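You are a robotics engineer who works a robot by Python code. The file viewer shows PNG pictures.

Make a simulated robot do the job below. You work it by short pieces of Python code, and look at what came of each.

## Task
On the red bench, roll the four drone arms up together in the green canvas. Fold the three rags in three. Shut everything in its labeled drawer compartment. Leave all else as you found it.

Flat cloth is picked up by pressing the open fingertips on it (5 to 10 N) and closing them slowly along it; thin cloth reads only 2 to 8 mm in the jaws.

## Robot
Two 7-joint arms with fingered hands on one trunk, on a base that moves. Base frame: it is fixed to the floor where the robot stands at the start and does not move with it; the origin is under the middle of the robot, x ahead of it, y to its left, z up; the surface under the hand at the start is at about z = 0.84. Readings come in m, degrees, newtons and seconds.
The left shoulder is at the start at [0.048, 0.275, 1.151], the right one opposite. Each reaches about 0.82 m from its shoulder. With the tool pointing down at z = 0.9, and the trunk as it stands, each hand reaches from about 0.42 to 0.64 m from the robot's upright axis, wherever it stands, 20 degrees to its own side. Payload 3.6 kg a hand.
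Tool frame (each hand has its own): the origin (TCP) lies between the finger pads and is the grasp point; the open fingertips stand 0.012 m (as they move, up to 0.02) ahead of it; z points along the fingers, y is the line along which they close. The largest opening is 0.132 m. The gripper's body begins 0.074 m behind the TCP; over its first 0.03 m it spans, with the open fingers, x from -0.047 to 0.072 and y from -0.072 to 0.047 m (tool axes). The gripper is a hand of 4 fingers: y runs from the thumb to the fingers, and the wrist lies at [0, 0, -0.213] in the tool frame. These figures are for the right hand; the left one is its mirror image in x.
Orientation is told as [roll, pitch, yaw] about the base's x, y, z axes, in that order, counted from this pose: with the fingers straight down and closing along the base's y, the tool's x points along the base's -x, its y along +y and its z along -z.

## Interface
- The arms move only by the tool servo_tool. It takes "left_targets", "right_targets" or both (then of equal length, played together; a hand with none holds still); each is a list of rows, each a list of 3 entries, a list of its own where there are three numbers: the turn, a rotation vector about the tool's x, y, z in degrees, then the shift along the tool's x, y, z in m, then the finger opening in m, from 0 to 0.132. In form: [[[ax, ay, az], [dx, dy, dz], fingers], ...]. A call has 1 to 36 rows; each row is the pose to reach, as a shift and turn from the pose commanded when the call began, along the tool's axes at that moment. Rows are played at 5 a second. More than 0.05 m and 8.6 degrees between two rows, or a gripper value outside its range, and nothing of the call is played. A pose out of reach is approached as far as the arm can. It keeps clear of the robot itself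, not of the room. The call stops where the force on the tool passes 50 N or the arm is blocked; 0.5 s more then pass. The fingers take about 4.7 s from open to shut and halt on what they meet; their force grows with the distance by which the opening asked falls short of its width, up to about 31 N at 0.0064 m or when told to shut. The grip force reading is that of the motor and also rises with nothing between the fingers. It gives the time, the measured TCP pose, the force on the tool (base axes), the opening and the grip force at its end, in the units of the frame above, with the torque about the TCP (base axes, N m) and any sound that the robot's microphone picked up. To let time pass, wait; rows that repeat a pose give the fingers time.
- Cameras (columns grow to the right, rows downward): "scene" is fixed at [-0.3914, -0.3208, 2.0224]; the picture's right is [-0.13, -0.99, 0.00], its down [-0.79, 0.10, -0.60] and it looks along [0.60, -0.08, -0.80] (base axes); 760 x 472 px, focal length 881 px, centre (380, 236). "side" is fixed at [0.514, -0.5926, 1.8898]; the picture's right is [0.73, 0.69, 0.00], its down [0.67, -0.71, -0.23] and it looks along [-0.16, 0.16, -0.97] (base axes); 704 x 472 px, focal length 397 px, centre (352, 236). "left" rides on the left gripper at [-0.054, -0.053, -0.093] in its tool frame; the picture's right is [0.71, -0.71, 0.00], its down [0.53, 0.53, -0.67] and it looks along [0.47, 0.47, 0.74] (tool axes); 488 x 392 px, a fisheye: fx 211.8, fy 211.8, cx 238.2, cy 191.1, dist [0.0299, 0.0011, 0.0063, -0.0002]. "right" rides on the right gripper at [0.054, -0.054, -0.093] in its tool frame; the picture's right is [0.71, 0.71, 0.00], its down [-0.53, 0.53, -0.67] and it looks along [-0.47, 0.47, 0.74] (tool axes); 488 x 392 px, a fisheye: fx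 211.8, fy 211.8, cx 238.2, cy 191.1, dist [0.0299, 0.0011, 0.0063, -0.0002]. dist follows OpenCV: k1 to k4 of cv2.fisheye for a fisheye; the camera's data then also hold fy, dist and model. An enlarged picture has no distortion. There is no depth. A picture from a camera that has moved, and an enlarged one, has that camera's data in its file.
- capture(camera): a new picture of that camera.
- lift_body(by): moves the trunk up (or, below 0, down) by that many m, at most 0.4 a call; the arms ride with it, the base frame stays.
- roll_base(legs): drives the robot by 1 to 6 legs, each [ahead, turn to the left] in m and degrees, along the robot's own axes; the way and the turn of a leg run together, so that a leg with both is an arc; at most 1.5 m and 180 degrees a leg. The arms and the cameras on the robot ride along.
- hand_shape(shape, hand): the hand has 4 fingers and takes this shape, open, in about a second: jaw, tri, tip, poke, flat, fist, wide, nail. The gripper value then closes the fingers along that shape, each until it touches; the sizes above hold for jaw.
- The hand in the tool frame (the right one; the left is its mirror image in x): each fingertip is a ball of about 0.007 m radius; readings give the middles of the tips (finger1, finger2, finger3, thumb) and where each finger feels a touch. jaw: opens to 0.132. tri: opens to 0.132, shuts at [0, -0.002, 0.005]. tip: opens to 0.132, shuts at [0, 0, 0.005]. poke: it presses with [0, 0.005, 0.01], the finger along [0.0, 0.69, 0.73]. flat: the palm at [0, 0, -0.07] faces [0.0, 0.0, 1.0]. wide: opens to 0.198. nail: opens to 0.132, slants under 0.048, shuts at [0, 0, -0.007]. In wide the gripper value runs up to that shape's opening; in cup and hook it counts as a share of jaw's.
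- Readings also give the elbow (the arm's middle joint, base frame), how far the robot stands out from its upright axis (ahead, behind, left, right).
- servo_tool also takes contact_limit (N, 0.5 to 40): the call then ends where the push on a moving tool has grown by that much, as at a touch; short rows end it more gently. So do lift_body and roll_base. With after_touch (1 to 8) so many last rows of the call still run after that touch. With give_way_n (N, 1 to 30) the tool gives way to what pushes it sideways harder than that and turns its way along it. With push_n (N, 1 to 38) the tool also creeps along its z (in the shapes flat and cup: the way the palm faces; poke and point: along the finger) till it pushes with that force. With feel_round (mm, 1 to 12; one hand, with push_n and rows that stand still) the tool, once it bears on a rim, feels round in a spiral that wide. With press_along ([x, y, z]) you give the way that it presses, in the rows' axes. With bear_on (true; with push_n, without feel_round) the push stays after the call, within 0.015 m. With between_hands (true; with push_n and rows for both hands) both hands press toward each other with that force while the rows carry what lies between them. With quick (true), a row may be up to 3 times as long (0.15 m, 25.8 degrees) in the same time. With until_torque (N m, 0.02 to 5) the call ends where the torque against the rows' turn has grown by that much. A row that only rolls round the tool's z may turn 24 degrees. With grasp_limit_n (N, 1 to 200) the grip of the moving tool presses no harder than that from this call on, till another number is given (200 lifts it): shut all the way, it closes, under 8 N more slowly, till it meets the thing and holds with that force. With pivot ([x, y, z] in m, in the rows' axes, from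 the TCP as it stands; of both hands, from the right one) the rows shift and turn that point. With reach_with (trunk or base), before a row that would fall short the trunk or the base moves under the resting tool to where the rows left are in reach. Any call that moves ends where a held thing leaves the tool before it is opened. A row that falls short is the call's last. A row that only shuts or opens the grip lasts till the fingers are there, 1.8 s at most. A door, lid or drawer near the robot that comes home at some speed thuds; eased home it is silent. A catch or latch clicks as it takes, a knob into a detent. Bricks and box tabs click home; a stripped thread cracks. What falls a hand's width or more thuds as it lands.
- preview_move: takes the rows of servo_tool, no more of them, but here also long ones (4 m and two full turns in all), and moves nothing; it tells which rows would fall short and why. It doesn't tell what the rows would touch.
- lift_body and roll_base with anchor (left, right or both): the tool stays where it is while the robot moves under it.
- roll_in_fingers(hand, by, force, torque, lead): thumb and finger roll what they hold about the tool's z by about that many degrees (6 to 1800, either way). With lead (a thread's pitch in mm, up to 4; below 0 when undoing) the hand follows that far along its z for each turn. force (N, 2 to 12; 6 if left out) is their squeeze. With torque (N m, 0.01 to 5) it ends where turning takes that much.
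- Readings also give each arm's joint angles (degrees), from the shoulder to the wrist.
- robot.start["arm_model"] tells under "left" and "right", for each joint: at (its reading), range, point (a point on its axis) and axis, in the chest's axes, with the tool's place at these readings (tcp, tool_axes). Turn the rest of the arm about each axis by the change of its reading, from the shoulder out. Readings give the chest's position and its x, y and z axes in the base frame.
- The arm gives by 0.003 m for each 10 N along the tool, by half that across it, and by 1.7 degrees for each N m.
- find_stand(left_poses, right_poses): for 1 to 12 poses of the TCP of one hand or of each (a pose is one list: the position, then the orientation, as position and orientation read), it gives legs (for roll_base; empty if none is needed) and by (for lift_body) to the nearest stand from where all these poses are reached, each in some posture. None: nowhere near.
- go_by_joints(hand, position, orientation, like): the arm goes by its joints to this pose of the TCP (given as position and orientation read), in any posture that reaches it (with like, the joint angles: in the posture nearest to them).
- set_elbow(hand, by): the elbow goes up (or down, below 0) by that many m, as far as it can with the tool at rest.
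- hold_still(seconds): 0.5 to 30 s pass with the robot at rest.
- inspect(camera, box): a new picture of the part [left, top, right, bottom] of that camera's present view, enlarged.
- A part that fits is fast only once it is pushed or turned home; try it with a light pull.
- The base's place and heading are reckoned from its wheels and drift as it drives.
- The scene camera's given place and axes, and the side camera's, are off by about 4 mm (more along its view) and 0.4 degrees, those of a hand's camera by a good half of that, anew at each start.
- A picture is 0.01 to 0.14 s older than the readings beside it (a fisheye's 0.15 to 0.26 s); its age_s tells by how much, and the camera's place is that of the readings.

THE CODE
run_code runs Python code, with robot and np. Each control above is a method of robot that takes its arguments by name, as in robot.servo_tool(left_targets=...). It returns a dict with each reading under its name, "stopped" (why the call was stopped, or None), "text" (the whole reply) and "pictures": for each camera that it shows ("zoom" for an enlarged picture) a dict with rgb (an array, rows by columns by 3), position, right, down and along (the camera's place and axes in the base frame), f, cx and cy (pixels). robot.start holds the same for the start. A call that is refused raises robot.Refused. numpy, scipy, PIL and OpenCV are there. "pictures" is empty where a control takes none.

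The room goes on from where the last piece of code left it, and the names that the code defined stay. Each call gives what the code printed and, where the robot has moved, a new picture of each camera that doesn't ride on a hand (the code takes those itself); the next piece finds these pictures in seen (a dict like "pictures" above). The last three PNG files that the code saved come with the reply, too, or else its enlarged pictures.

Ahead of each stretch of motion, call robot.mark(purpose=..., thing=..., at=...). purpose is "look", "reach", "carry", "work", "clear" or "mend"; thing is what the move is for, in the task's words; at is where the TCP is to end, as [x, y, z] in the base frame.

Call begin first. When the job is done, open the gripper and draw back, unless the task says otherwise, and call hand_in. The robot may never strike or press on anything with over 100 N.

Request:
begin()

```text
The code runs in /workdir/runs/start0.
t: 0.0
left_position: [0.3479, -0.056, 1.0569]
left_orientation: [-0.2, 0.2, -0.3]
left_wrist_force: [0.0, 0.0, 0.0]
left_moment: [0.0, 0.0, 0.0]
left_grip_width: 0.1317
left_grasp_force: 0.0
left_shape: jaw
left_fingertips: [[-0.0728, -0.0008, 0.0055], [-0.0001, 0.0729, 0.0047], [0.0723, -0.0005, 0.0051], [-0.0005, -0.0733, 0.0053]]
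left_joint angles: [102.5, 17.4, -61.0, 91.1, -79.6, 100.9, 6.5]
left_elbow: [0.352, 0.228, 1.211]
right_position: [0.2919, -0.4081, 1.0285]
right_orientation: [0.1, 0.4, -0.1]
right_wrist_force: [0.0, 0.0, 0.0]
right_moment: [0.0, 0.0, 0.0]
right_grip_width: 0.1317
right_grasp_force: 0.0
right_shape: jaw
right_fingertips: [[0.0723, 0.0002, 0.0055], [0.0, 0.072, 0.005], [-0.0729, -0.0004, 0.0054], [-0.001, -0.0718, 0.0045]]
right_joint angles: [6.4, 104.9, 12.4, 128.7, -67.8, 93.4, 132.5]
right_elbow: [0.062, -0.5818, 1.217]
trunk travel left (down, up): [-0.405, 0.271]
robot x, y, heading: [-0.0001, 0.0004, -0.0]
stands out: [0.43, 0.25, 0.34, 0.66]
chest position: [0.0083, 0.0001, 1.1279]
chest axes: [[0.9993, 0.0001, -0.0367], [-0.0001, 1.0, 0.0001], [0.0367, -0.0001, 0.9993]]
at 0 s; pictures: scene, side
```

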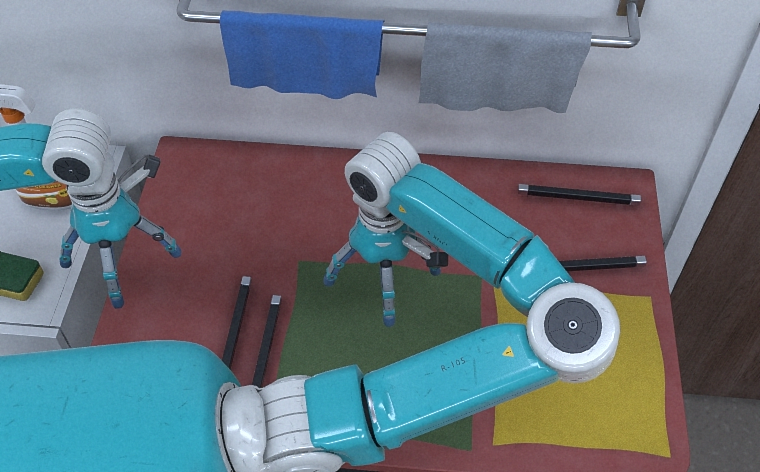

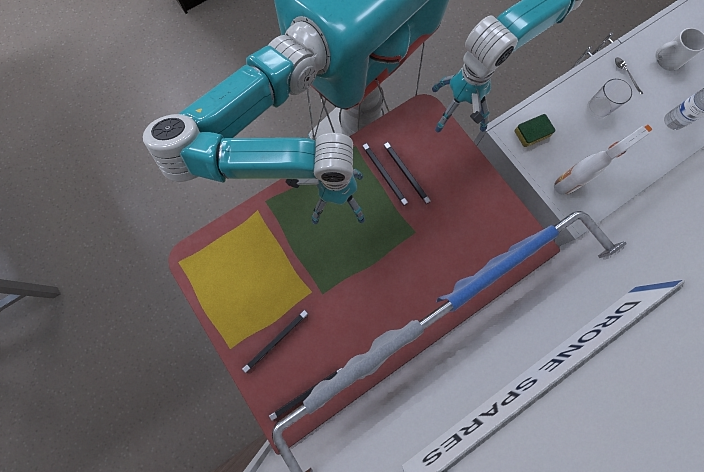

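```python
from PIL import Image
import numpy as np, json
print(robot.start.keys())
print(robot.start['arm_model'])
def save(p,name,scale=1):
    im=Image.fromarray(p['rgb'].astype(np.uint8))
    if scale!=1: im=im.resize((int(im.width*scale),int(im.height*scale)),Image.LANCZOS)
    im.save(name)
L=robot.capture(camera='left'); R=robot.capture(camera='right')
print(L['text'])
print({k:(v if k!='rgb' else v.shape) for k,v in L['pictures']['left'].items()})
save(L['pictures']['left'],'l.png',2); save(R['pictures']['right'],'r.png',2)
print({k:(v if k!='rgb' else v.shape) for k,v in robot.start['pictures']['scene'].items()})
print({k:(v if k!='rgb' else v.shape) for k,v in robot.start['pictures']['side'].items()})
```

```text
dict_keys(['stopped', 'text', 't', 'left_position', 'left_orientation', 'left_wrist_force', 'left_moment', 'left_grip_width', 'left_grasp_force', 'left_shape', 'left_fingertips', 'left_joint angles', 'left_elbow', 'right_position', 'right_orientation', 'right_wrist_force', 'right_moment', 'right_grip_width', 'right_grasp_force', 'right_shape', 'right_fingertips', 'right_joint angles', 'right_elbow', 'trunk travel left (down, up)', 'robot x, y, heading', 'stands out', 'chest position', 'chest axes', 'pictures', 'arm_model'])
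{'left': {'at': [102.48, 17.35, -61.01, 91.13, -79.57, 100.94, 6.46], 'range': [[-66.0, 170.0], [-23.0, 147.0], [-147.0, 147.0], [2.0, 144.0], [-164.0, 164.0], [-115.0, 115.0], [-172.0, 172.0]], 'point': [[0.0191, 0.2147, 0.0015], [0.0388, 0.2755, 0.0248], [0.1301, 0.2697, 0.0443], [0.3404, 0.228, 0.0954], [0.3576, 0.1358, 0.1191], [0.3337, -0.055, 0.1563], [0.3356, -0.0552, 0.1013]], 'axis': [[0.0002, -0.9554, -0.2955], [-0.2167, -0.2885, 0.9326], [-0.9762, 0.0611, -0.208], [0.191, -0.2108, -0.9587], [0.1216, 0.9742, -0.19], [0.9925, -0.1171, 0.0346], [-0.0343, 0.0043, 0.9994]], 'slides': [False, False, False, False, False, False, False], 'tcp': [0.3411, -0.0559, -0.0565], 'tool_axes': [[-0.9994, 0.0046, -0.0344], [0.0048, 1.0, -0.0041], [0.0343, -0.0043, -0.9994]]}, 'right': {'at': [6.42, 104.89, 12.36, 128.69, -67.78, 93.36, 132.46], 'range': [[-66.0, 170.0], [-23.0, 147.0], [-147.0, 147.0], [2.0, 144.0], [-164.0, 164.0], [-115.0, 115.0], [-172.0, 172.0]], 'point': [[0.0191, -0.2145, 0.0015], [0.0214, -0.2825, 0.0016], [0.0218, -0.3729, 0.0257], [0.0503, -0.5815, 0.091], [0.1355, -0.5399, 0.11], [0.2797, -0.4084, 0.126], [0.2814, -0.4083, 0.071]], 'axis': [[-0.0002, -0.9553, 0.2956], [-0.9936, -0.0331, -0.1076], [0.0043, -0.9663, 0.2573], [-0.3226, 0.2422, 0.915], [0.7361, 0.6719, 0.0817], [-0.6728, 0.7395, -0.0197], [0.0304, 0.001, -0.9995]], 'slides': [False, False, False, False, False, False, False], 'tcp': [0.2862, -0.4082, -0.0868], 'tool_axes': [[-0.9995, 0.0027, -0.0304], [0.0027, 1.0, 0.001], [0.0304, 0.001, -0.9995]]}}
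taken
{'position': array([ 0.4018, -0.1095,  1.1494]), 'right': array([-0.7106, -0.7036,  0.0059]), 'down': array([-0.521 ,  0.5317,  0.6678]), 'along': array([-0.4729,  0.4715, -0.7443]), 'f': 211.8, 'cx': 238.2, 'cy': 191.1, 'fy': 211.8, 'dist': array([ 0.0299,  0.0011,  0.0063, -0.0002]), 'model': 'fisheye', 'age_s': 0.185, 'rgb': (392, 488, 3)}
{'position': array([-0.3914, -0.3208,  2.0224]), 'right': array([-0.1265, -0.992 ,  0.    ]), 'down': array([-0.791 ,  0.1009, -0.6035]), 'along': array([ 0.5986, -0.0763, -0.7974]), 'f': 880.8, 'cx': 380.0, 'cy': 236.0, 'age_s': 0.107, 'rgb': (472, 760, 3)}
{'position': array([ 0.514 , -0.5926,  1.8898]), 'right': array([0.7273, 0.6863, 0.    ]), 'down': array([ 0.6686, -0.7085, -0.226 ]), 'along': array([-0.1551,  0.1643, -0.9741]), 'f': 396.7, 'cx': 352.0, 'cy': 236.0, 'age_s': 0.125, 'rgb': (472, 704, 3)}
at 0 s; pictures: l.png, r.png
```

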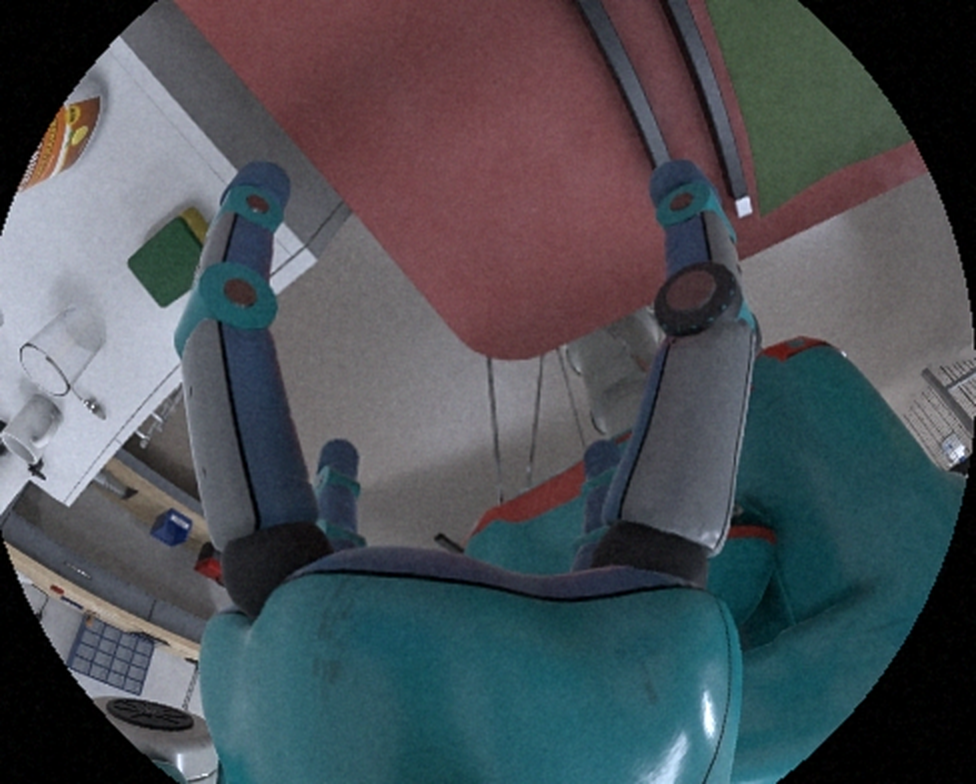

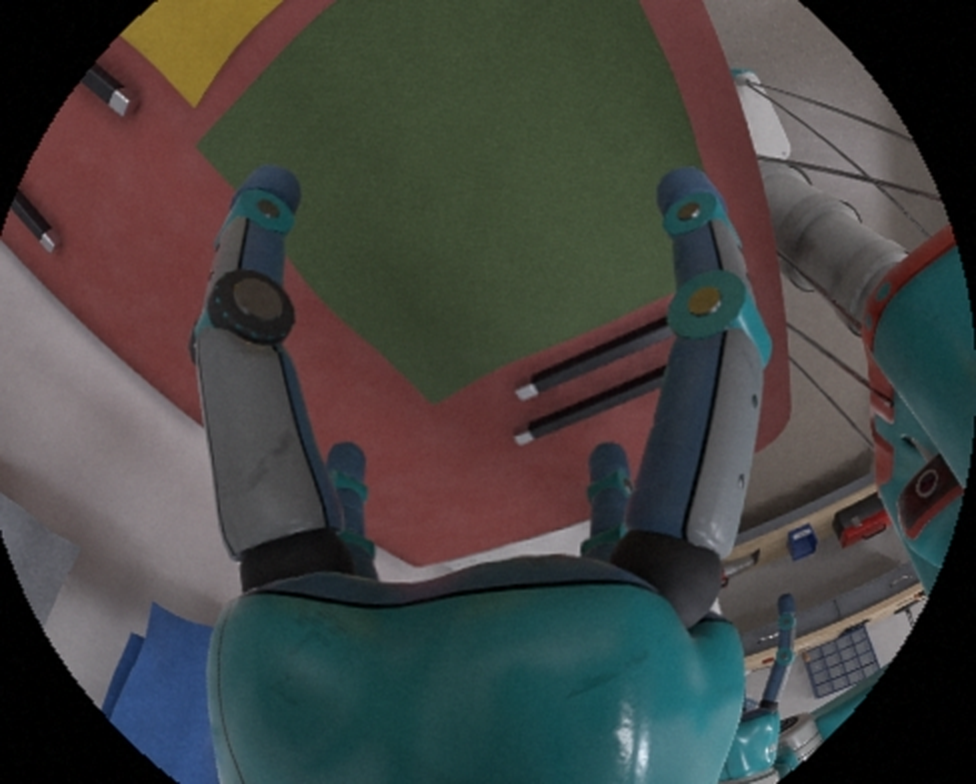

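```python
def zoom(cam,box,name=None):
    r=robot.inspect(camera=cam,box=box)
    p=r['pictures']['zoom']
    if name: save(p,name)
    return p
z=zoom('side',[470,0,704,220],'a.png')
z=zoom('left',[0,150,130,330],'b.png')
z=zoom('side',[150,80,600,472],'c.png')
print(z['rgb'].shape, z['f'], z['cx'], z['cy'])
```

```text
(472, 704, 3) 477.6 324.3 187.8
at 0 s; pictures: a.png, b.png, c.png
```

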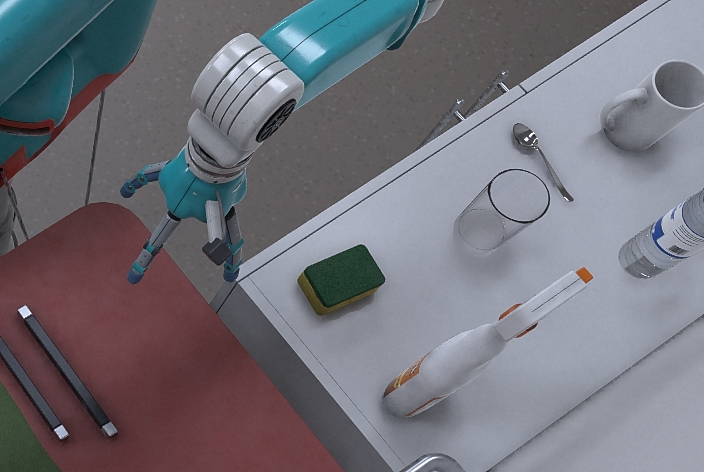

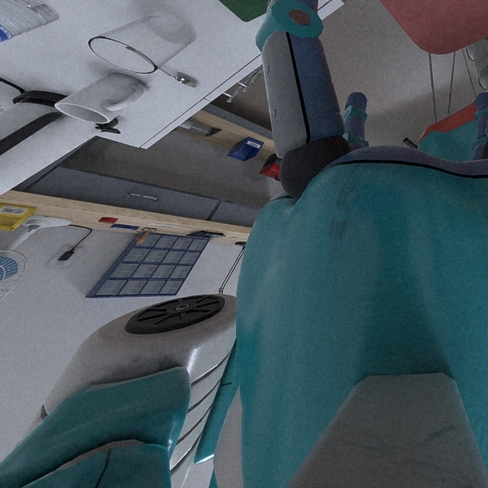

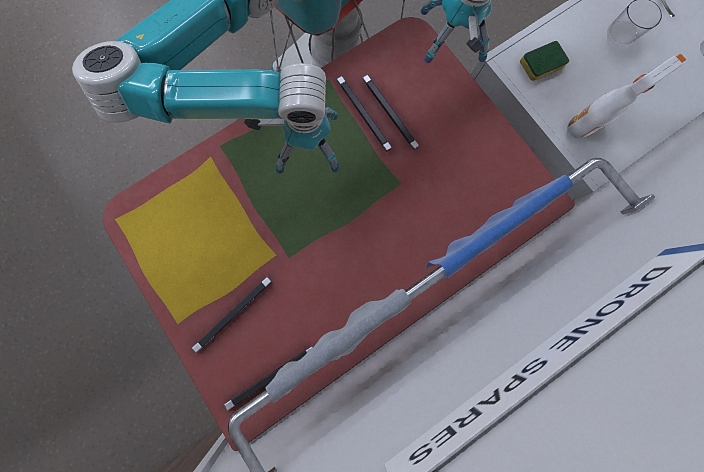

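```python
import cv2
from scipy.spatial.transform import Rotation as Rot
def ray(p,u,v):
    if p.get('model')=='fisheye':
        K=np.array([[p['f'],0,p['cx']],[0,p['fy'],p['cy']],[0,0,1]]); D=np.array(p['dist'])
        xd=(u-p['cx'])/p['f']; yd=(v-p['cy'])/p['fy']; td=np.hypot(xd,yd); t=td
        for i in range(20):
            f=t*(1+D[0]*t**2+D[1]*t**4+D[2]*t**6+D[3]*t**8)-td
            df=1+3*D[0]*t**2+5*D[1]*t**4+7*D[2]*t**6+9*D[3]*t**8
            t-=f/df
        s=np.sin(t)/max(td,1e-9)
        d=xd*s*p['right']+yd*s*p['down']+np.cos(t)*p['along']
    else:
        d=(u-p['cx'])/p['f']*np.array(p['right'])+(v-p['cy'])/p['f']*np.array(p['down'])+np.array(p['along'])
    return np.array(p['position']), d/np.linalg.norm(d)
def onz(p,u,v,z):
    o,d=ray(p,u,v); return o+d*(z-o[2])/d[2]
def onplane(p,u,v,ax,val):
    o,d=ray(p,u,v); return o+d*(val-o[ax])/d[ax]
def proj(p,X):
    X=np.atleast_2d(np.array(X,float))-np.array(p['position'])
    x=X@np.array(p['right']);y=X@np.array(p['down']);z=X@np.array(p['along'])
    if p.get('model')=='fisheye':
        D=p['dist']; r=np.hypot(x,y); t=np.arctan2(r,z); td=t*(1+D[0]*t**2+D[1]*t**4+D[2]*t**6+D[3]*t**8)
        return np.stack([p['cx']+p['f']*td*x/np.maximum(r,1e-9),p['cy']+p['fy']*td*y/np.maximum(r,1e-9)],-1)
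    return np.stack([p['cx']+p['f']*x/z,p['cy']+p['f']*y/z],-1)
def tri(*obs):
    A=np.zeros((3,3));b=np.zeros(3);rs=[]
    for p,u,v in obs:
        o,d=ray(p,u,v);M=np.eye(3)-np.outer(d,d);A+=M;b+=M@o;rs.append((o,M))
    X=np.linalg.solve(A,b)
    return X,[float(np.linalg.norm(M@(X-o))) for o,M in rs]
def ortho(p,x0,x1,y0,y1,z,res=0.001,grid=0.05,name=None):
    # top view: up = +x, left = +y
    xs=np.arange(x1,x0,-res); ys=np.arange(y1,y0,-res)
    X,Y=np.meshgrid(xs,ys,indexing='ij')
    P=np.stack([X.ravel(),Y.ravel(),np.full(X.size,z)],1)
    uv=proj(p,P).reshape(X.shape+(2,)).astype(np.float32)
    im=cv2.remap(np.ascontiguousarray(p['rgb'].astype(np.uint8)),uv[...,0]-0.0,uv[...,1]-0.0,cv2.INTER_CUBIC)
    if grid:
        ov=im.copy()
        for gx in np.arange(np.ceil(x0/grid)*grid,x1,grid):
            r=int(round((x1-gx)/res)); cv2.line(ov,(0,r),(im.shape[1],r),(255,255,255),1)
        for gy in np.arange(np.ceil(y0/grid)*grid,y1,grid):
            c=int(round((y1-gy)/res)); cv2.line(ov,(c,0),(c,im.shape[0]),(255,255,255),1)
        im=cv2.addWeighted(ov,0.25,im,0.75,0)
        for gx in np.arange(np.ceil(x0/grid)*grid,x1,grid):
            r=int(round((x1-gx)/res)); cv2.putText(im,'%.2f'%gx,(2,r-2),cv2.FONT_HERSHEY_SIMPLEX,0.38,(0,255,255),1)
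        for gy in np.arange(np.ceil(y0/grid)*grid,y1,grid):
            c=int(round((y1-gy)/res)); cv2.putText(im,'%.2f'%gy,(c+2,12),cv2.FONT_HERSHEY_SIMPLEX,0.38,(0,255,255),1)
    if name: Image.fromarray(im).save(name)
    return im
S0=robot.start['pictures']['scene']; D0=robot.start['pictures']['side']
for nm,a,b in [('green far-left',(299,261),(414,231)),('green far right',(481,277),(323,293)),('yellow far left',(494,288),(312,293)),('yellow far right',(651,297),(231,348)),('yellow near right',(671,457),(178,262)),('yellow near left',(493,445),(259,211)),
   ('arm1 end',(246,280),(427,200)),('arm2 end',(276,299),(407,202)),('arm3',(641,260),(247,369)),('arm4',(636,199),(273,416)),('bench far left',(161,136),(560,251))]:
    print(nm,tri((S0,*a),(D0,*b)))
ortho(S0,0.05,0.75,-0.95,0.15,0.84,name='a.png');ortho(D0,0.05,0.75,-0.95,0.15,0.84,name='b.png');
```

```text
green far-left (array([ 0.45965759, -0.29298754,  0.84458795]), [0.0022669650935181187, 0.00226696509351802])
green far right (array([ 0.39553201, -0.58332638,  0.83700709]), [0.003788005767371111, 0.003788005767371362])
yellow far left (array([ 0.37420316, -0.60213947,  0.83253383]), [0.002611360409368707, 0.0026113604093686354])
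yellow far right (array([ 0.32194401, -0.84526141,  0.8373758 ]), [0.004196423037241417, 0.004196423037241457])
yellow near right (array([ 0.05583612, -0.79002419,  0.83926233]), [0.0029078183699823086, 0.002907818369982404])
yellow near left (array([ 0.10827371, -0.54370023,  0.83415608]), [0.004149367464082785, 0.004149367464082812])
arm1 end (array([ 0.42798699, -0.20552165,  0.8521034 ]), [0.002841650692894518, 0.0028416506928944677])
arm2 end (array([ 0.39045345, -0.24839781,  0.84667769]), [0.005631547912024543, 0.005631547912024431])
arm3 (array([ 0.39014577, -0.84964704,  0.84394147]), [0.0031452579445808006, 0.003145257944580782])
arm4 (array([ 0.51665149, -0.88067012,  0.84446011]), [0.0027549719385902218, 0.002754971938590483])
bench far left (array([ 0.78340246, -0.06020242,  0.83428385]), [0.0017374071079769196, 0.001737407107976951])
at 0 s; pictures: a.png, b.png
```

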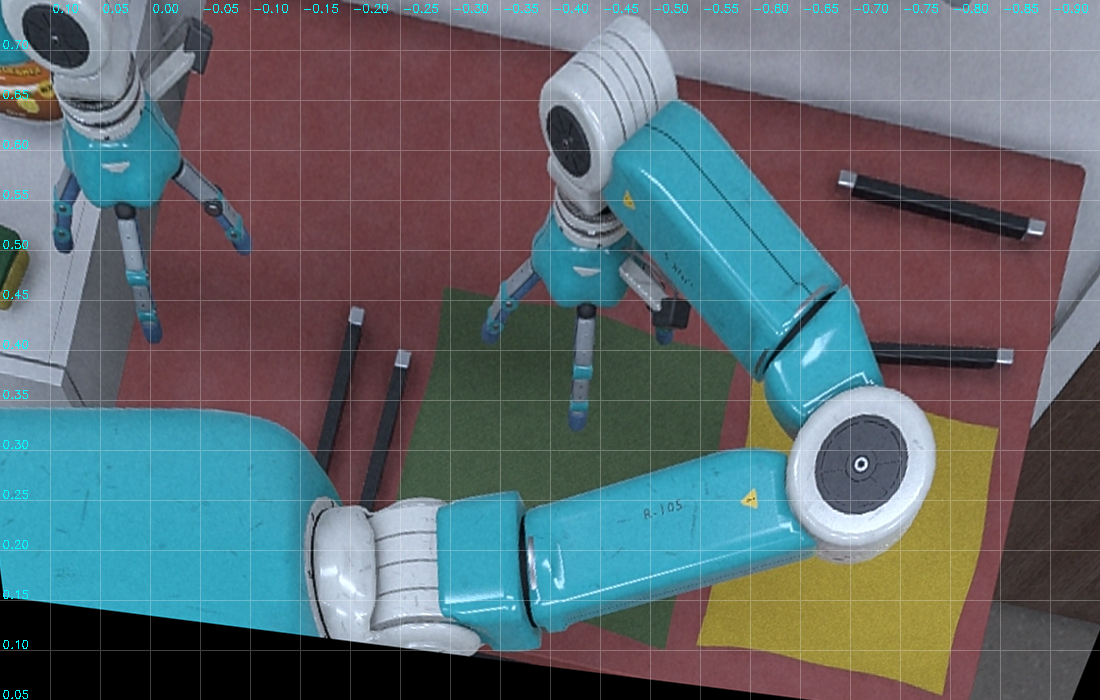

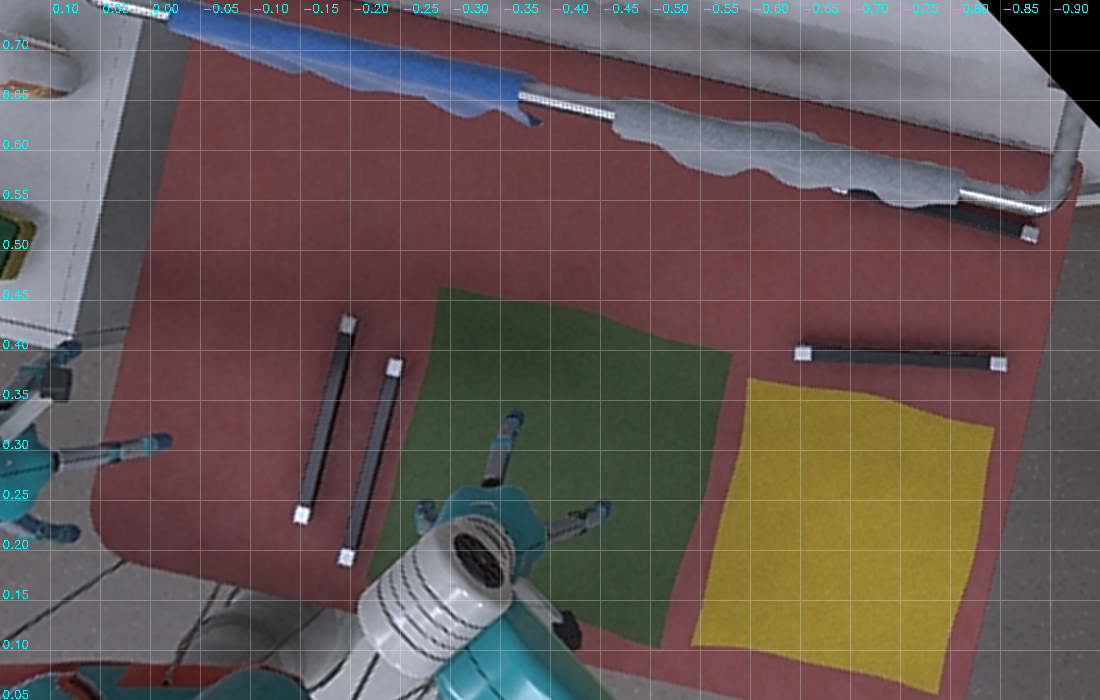

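```python
z1=zoom('left',[20,190,120,290]); z2=zoom('left',[220,140,340,260]); z3=zoom('right',[350,220,470,360]); z4=zoom('left',[400,130,488,260]);z5=zoom('right',[350,20,470,170]); z6=zoom('left',[20,270,110,370])
def tile(ps,name,cols=3,scale=1):
    ims=[p['rgb'] if isinstance(p,dict) else p for p in ps]
    h=max(i.shape[0] for i in ims); w=max(i.shape[1] for i in ims)
    rows=(len(ims)+cols-1)//cols
    out=np.zeros((rows*h,cols*w,3),np.uint8)
    for k,i in enumerate(ims): out[(k//cols)*h:(k//cols)*h+i.shape[0],(k%cols)*w:(k%cols)*w+i.shape[1]]=i
    im=Image.fromarray(out)
    if scale!=1: im=im.resize((int(im.width*scale),int(im.height*scale)),Image.LANCZOS)
    im.save(name)
tile([z1,z2,z3,z4,z5,z6],'a.png')
tile([zoom('side',[0,0,250,170]),zoom('side',[0,230,250,400]),zoom('side',[560,10,660,80]),zoom('scene',[0,60,200,360])],'b.png',2)
```

```text
at 0 s; pictures: a.png, b.png
```

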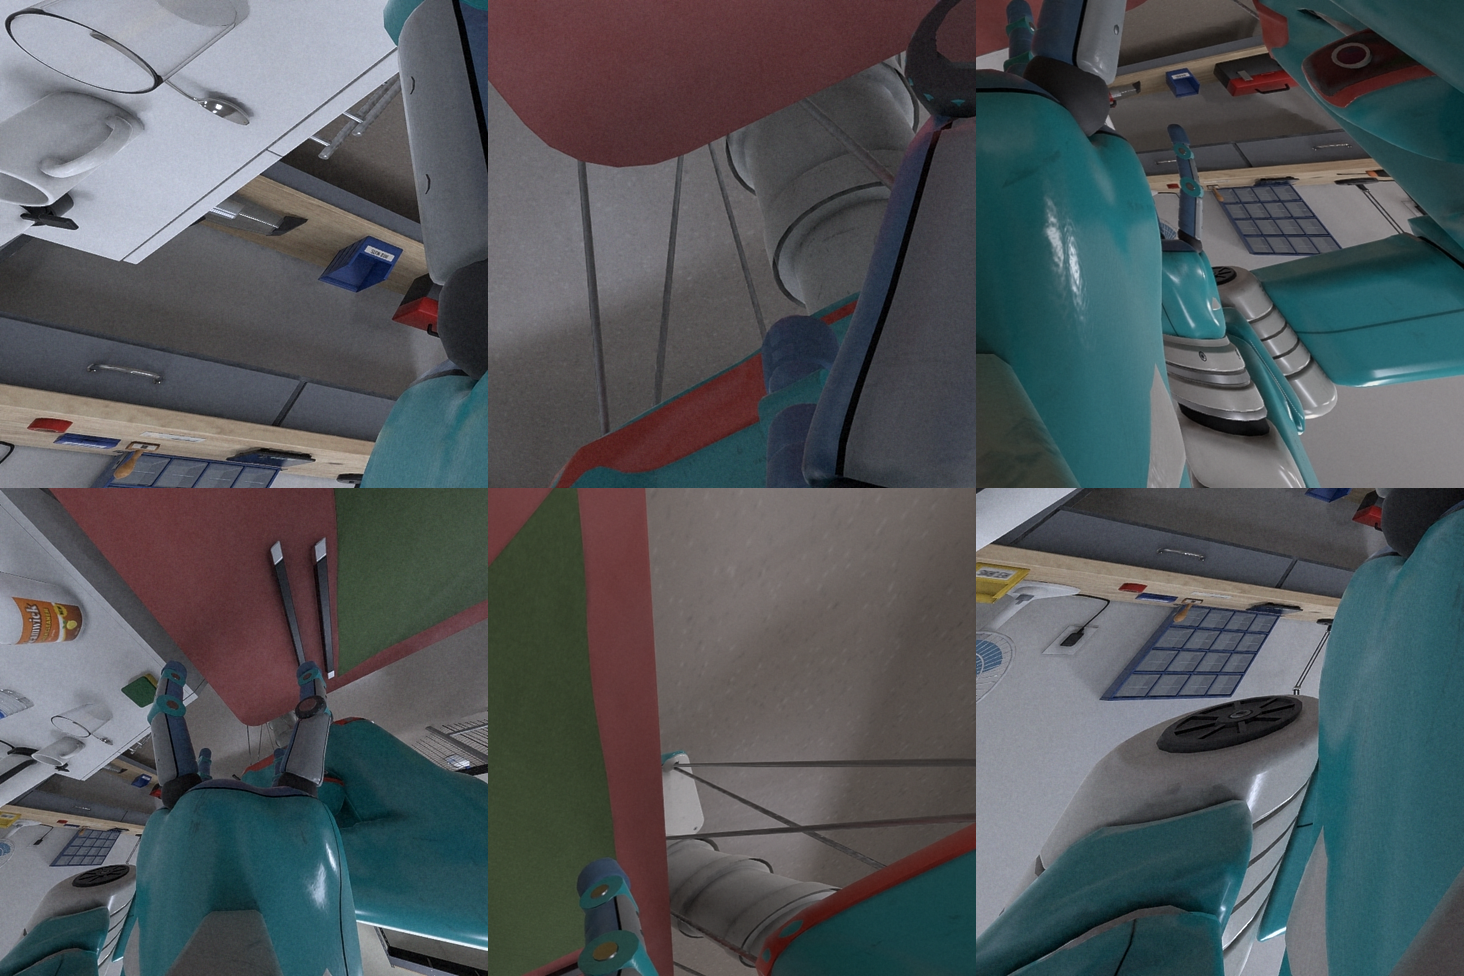

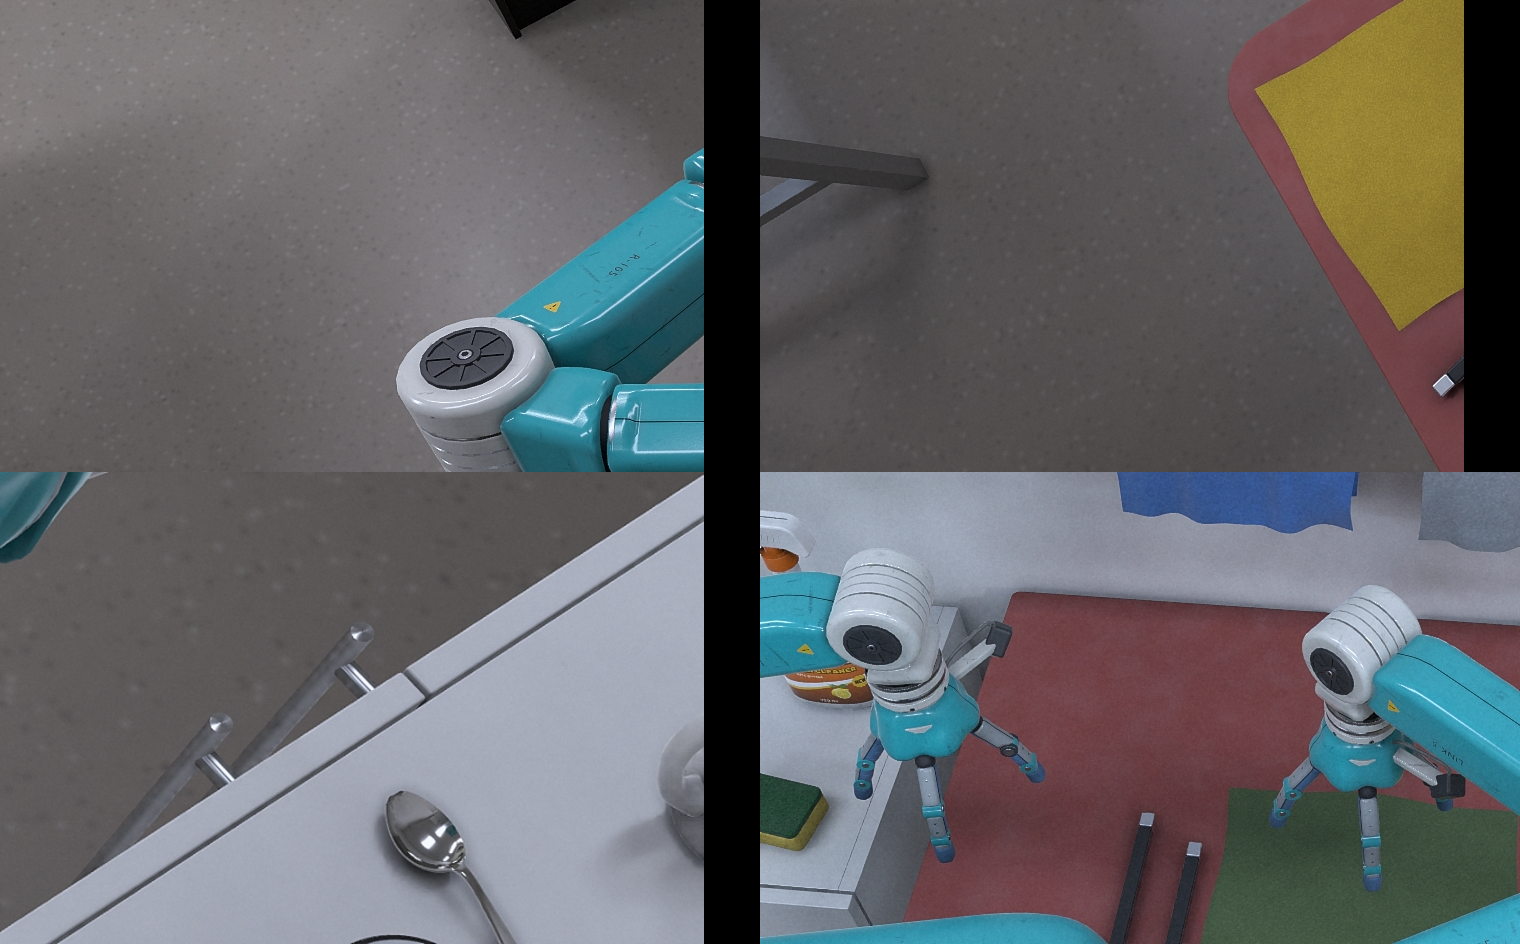

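```python
print('black thing',onz(D0,186,13,0),onz(D0,205,0,0),'leg',onz(D0,58,292,0))
zs=zoom('scene',[150,0,420,130]); zs2=zoom('scene',[400,0,670,130]); zd=zoom('side',[400,190,640,350]); zd2=zoom('side',[250,290,490,450])
tile([zs,zs2,zd,zd2],'a.png',2)
print('rail left corner',tri((S0,184,14),(D0,577,214)))
print('blue left',tri((S0,221,17),(D0,556,230)))
print('blue right',tri((S0,383,28),(D0,451,303)))
print('grey left',tri((S0,427,31),(D0,421,324)))
print('grey right',tri((S0,591,40),(D0,305,409)))
print('rail right corner',tri((S0,634,42),(D0,277,432)))
# bench edges from the side camera
for nm,pts in [('front',[(185,241),(250,198),(370,124),(410,99)]),('right',[(175,283),(220,360),(255,420)]),('left',[(452,112),(500,172),(540,225)]),('back',[(280,452),(400,366),(550,260)])]:
    P=np.array([onz(D0,u,v,0.838) for u,v in pts]); print(nm,P[:,:2].round(3).tolist(), np.degrees(np.arctan2(P[-1,1]-P[0,1],P[-1,0]-P[0,0])))
```

```text
black thing [-1.34953786  0.02180198  0.        ] [-1.33688739e+00  1.53458926e-01 -2.22044605e-16] leg [-0.61260594 -1.42730621  0.        ]
rail left corner (array([ 0.67255102, -0.16578864,  1.1932339 ]), [0.00238527250867668, 0.0023852725086765544])
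blue left (array([ 0.66231871, -0.21750233,  1.19182167]), [0.00420806373239199, 0.0042080637323920625])
blue right (array([ 0.6085509 , -0.44807816,  1.19057558]), [0.004773959967209917, 0.004773959967209812])
grey left (array([ 0.59436214, -0.51037416,  1.18968337]), [0.0044418175010956205, 0.004441817501095641])
grey right (array([ 0.54647205, -0.74259709,  1.18694164]), [0.0019461538128445876, 0.001946153812844399])
rail right corner (array([ 0.53756666, -0.80174405,  1.18395302]), [0.0040035353983354435, 0.004003535398335302])
front [[0.026, -0.736], [0.065, -0.531], [0.155, -0.136], [0.186, 0.005]] 77.87955065591927
right [[0.093, -0.83], [0.325, -0.88], [0.492, -0.916]] -12.237681499570533
left [[0.304, 0.058], [0.523, 0.007], [0.7, -0.039]] -13.773067516116326
back [[0.588, -0.924], [0.667, -0.577], [0.778, -0.099]] 76.99701297332197
at 0 s; pictures: a.png
```

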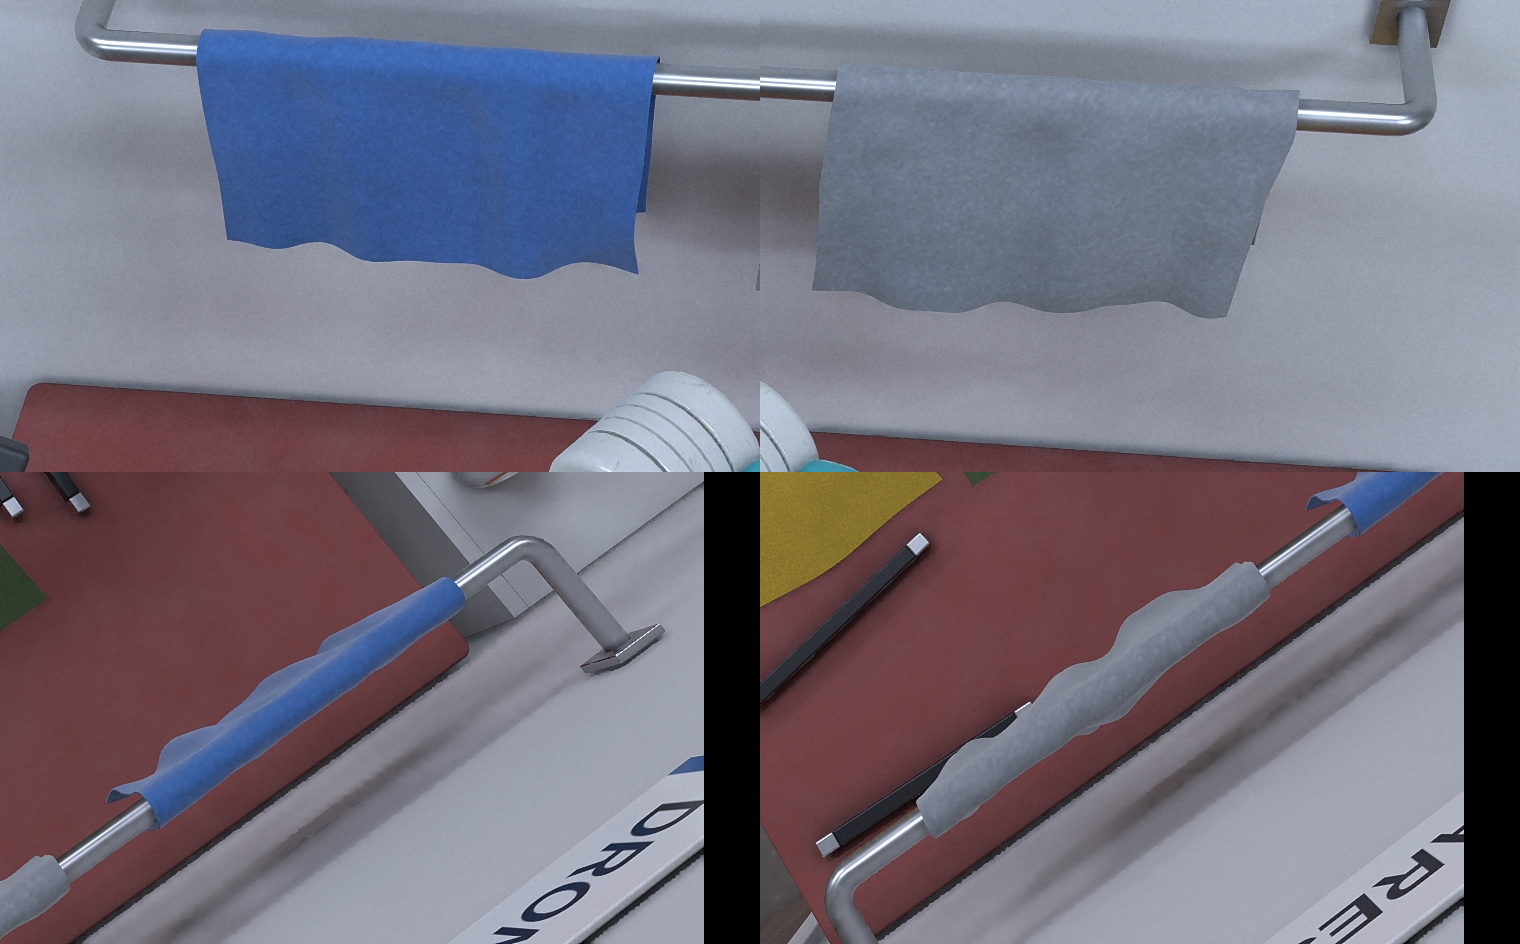

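```python
TH=np.radians(-12.8)
RB=Rot.from_euler('z',TH).as_matrix()
OB=RB@np.array([0.184,-0.332,0])
def b2w(P): return np.asarray(P,float)@RB.T+OB
def w2b(P): return (np.asarray(P,float)-OB)@RB
robot.mark(purpose='look',thing='red bench and its drawer',at=b2w([-0.53,-0.40,1.03]).round(3).tolist())
r=robot.roll_base(legs=[[-0.30,36],[-0.44,-48.8]])
print(r['text'])
L=robot.capture(camera='left')['pictures']['left']; R=robot.capture(camera='right')['pictures']['right']
save(L,'l.png',2); save(R,'r.png',2)
```

```text
t: 5.0
left_position: [-0.3724, -0.3033, 1.0566]
left_orientation: [-0.2, 0.2, -13.1]
left_wrist_force: [0.0, 0.5, 0.2]
left_moment: [-0.08, 0.0, -0.01]
left_grip_width: 0.1317
left_grasp_force: 0.1
left_shape: jaw
left_fingertips: [[-0.0728, -0.0008, 0.0055], [-0.0001, 0.0729, 0.0047], [0.0723, -0.0005, 0.0051], [-0.0005, -0.0733, 0.0053]]
left_joint angles: [102.5, 17.3, -61.0, 91.0, -79.5, 100.9, 6.4]
left_elbow: [-0.3059, -0.027, 1.211]
right_position: [-0.5043, -0.6339, 1.0285]
right_orientation: [0.1, 0.5, -12.9]
right_wrist_force: [-0.1, 0.1, 0.0]
right_moment: [-0.01, -0.02, 0.0]
right_grip_width: 0.1317
right_grasp_force: 0.1
right_shape: jaw
right_fingertips: [[0.0723, 0.0002, 0.0055], [0.0, 0.072, 0.005], [-0.0729, -0.0004, 0.0054], [-0.001, -0.0718, 0.0045]]
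right_joint angles: [6.9, 105.3, 11.6, 128.7, -67.6, 93.0, 132.4]
right_elbow: [-0.7671, -0.7519, 1.2189]
trunk travel left (down, up): [-0.405, 0.271]
robot x, y, heading: [-0.6986, -0.172, -12.8]
stands out: [0.43, 0.26, 0.34, 0.66]
chest position: [-0.6912, -0.1734, 1.1275]
chest axes: [[0.9745, -0.2211, -0.037], [0.2213, 0.9752, 0.0002], [0.036, -0.0084, 0.9993]]
at 5 s; pictures: scene, side, l.png, r.png
```

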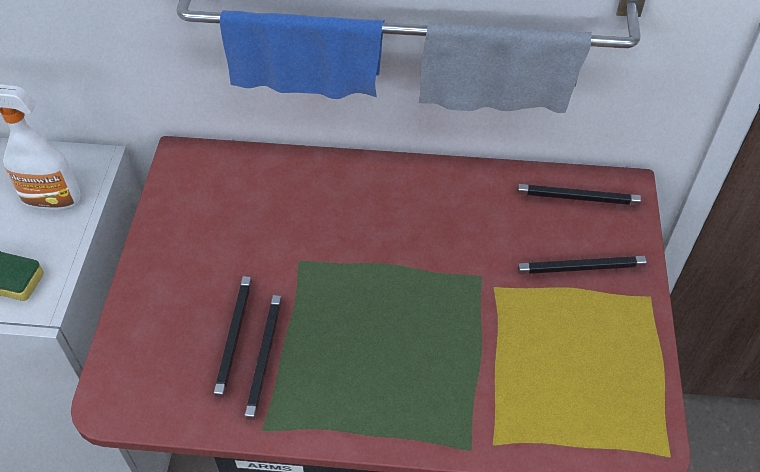

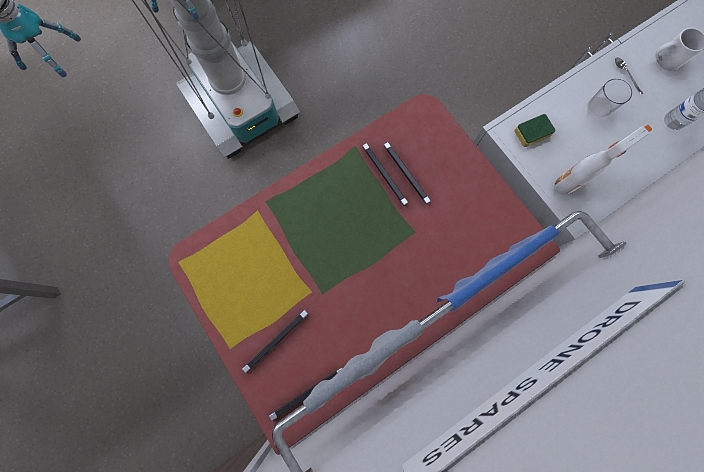

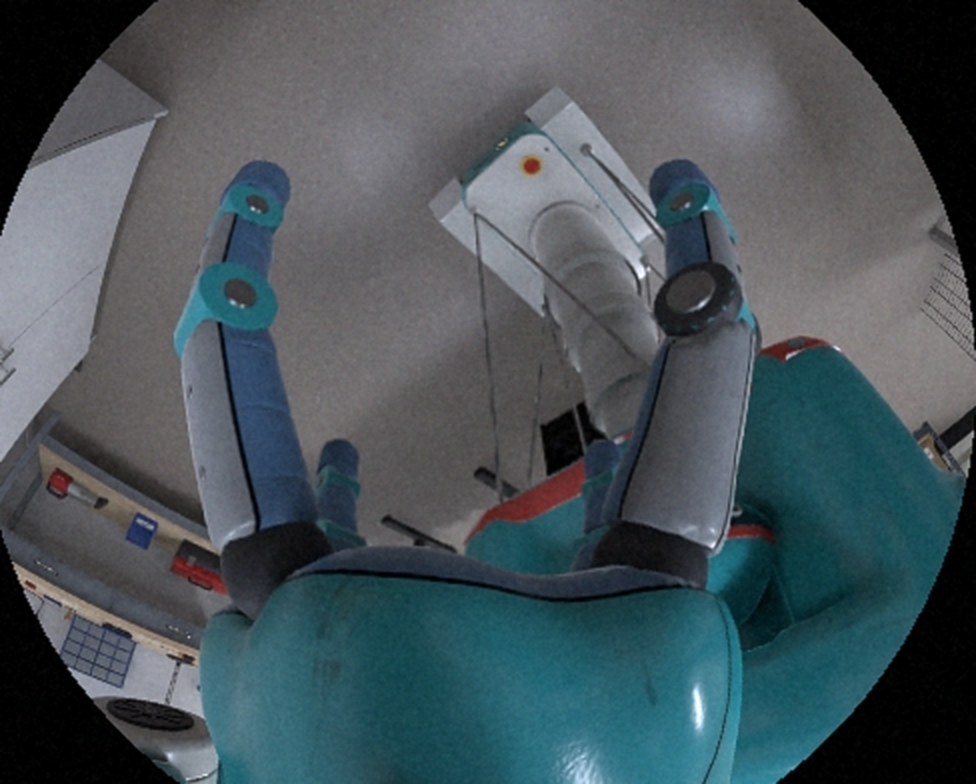

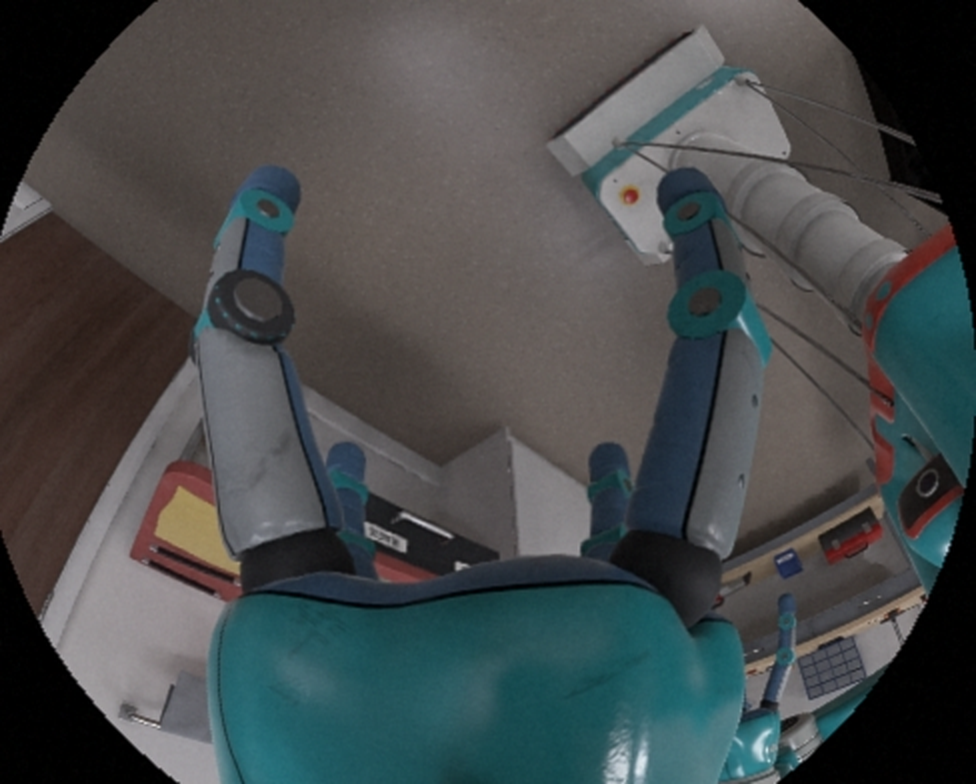

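```python
S1=seen['scene']; D1=seen['side']
zr=zoom('right',[165,225,265,325]); zr2=zoom('right',[60,180,260,380]); zs=zoom('scene',[200,400,460,472])
tile([zr['rgb'][::-1,::-1],zr2['rgb'][::-1,::-1],zs],'a.png',2)
def bcam(p):
    q=dict(p); q['position']=w2b(p['position'])
    for k in ('right','down','along'): q[k]=np.array(p[k])@RB
    return q
ortho(bcam(S1),-0.05,0.65,-0.5,0.5,0.838,name='b.png');ortho(bcam(D1),-0.05,0.65,-0.5,0.5,0.838,name='c.png');
```

```text
at 5 s; pictures: a.png, b.png, c.png
```

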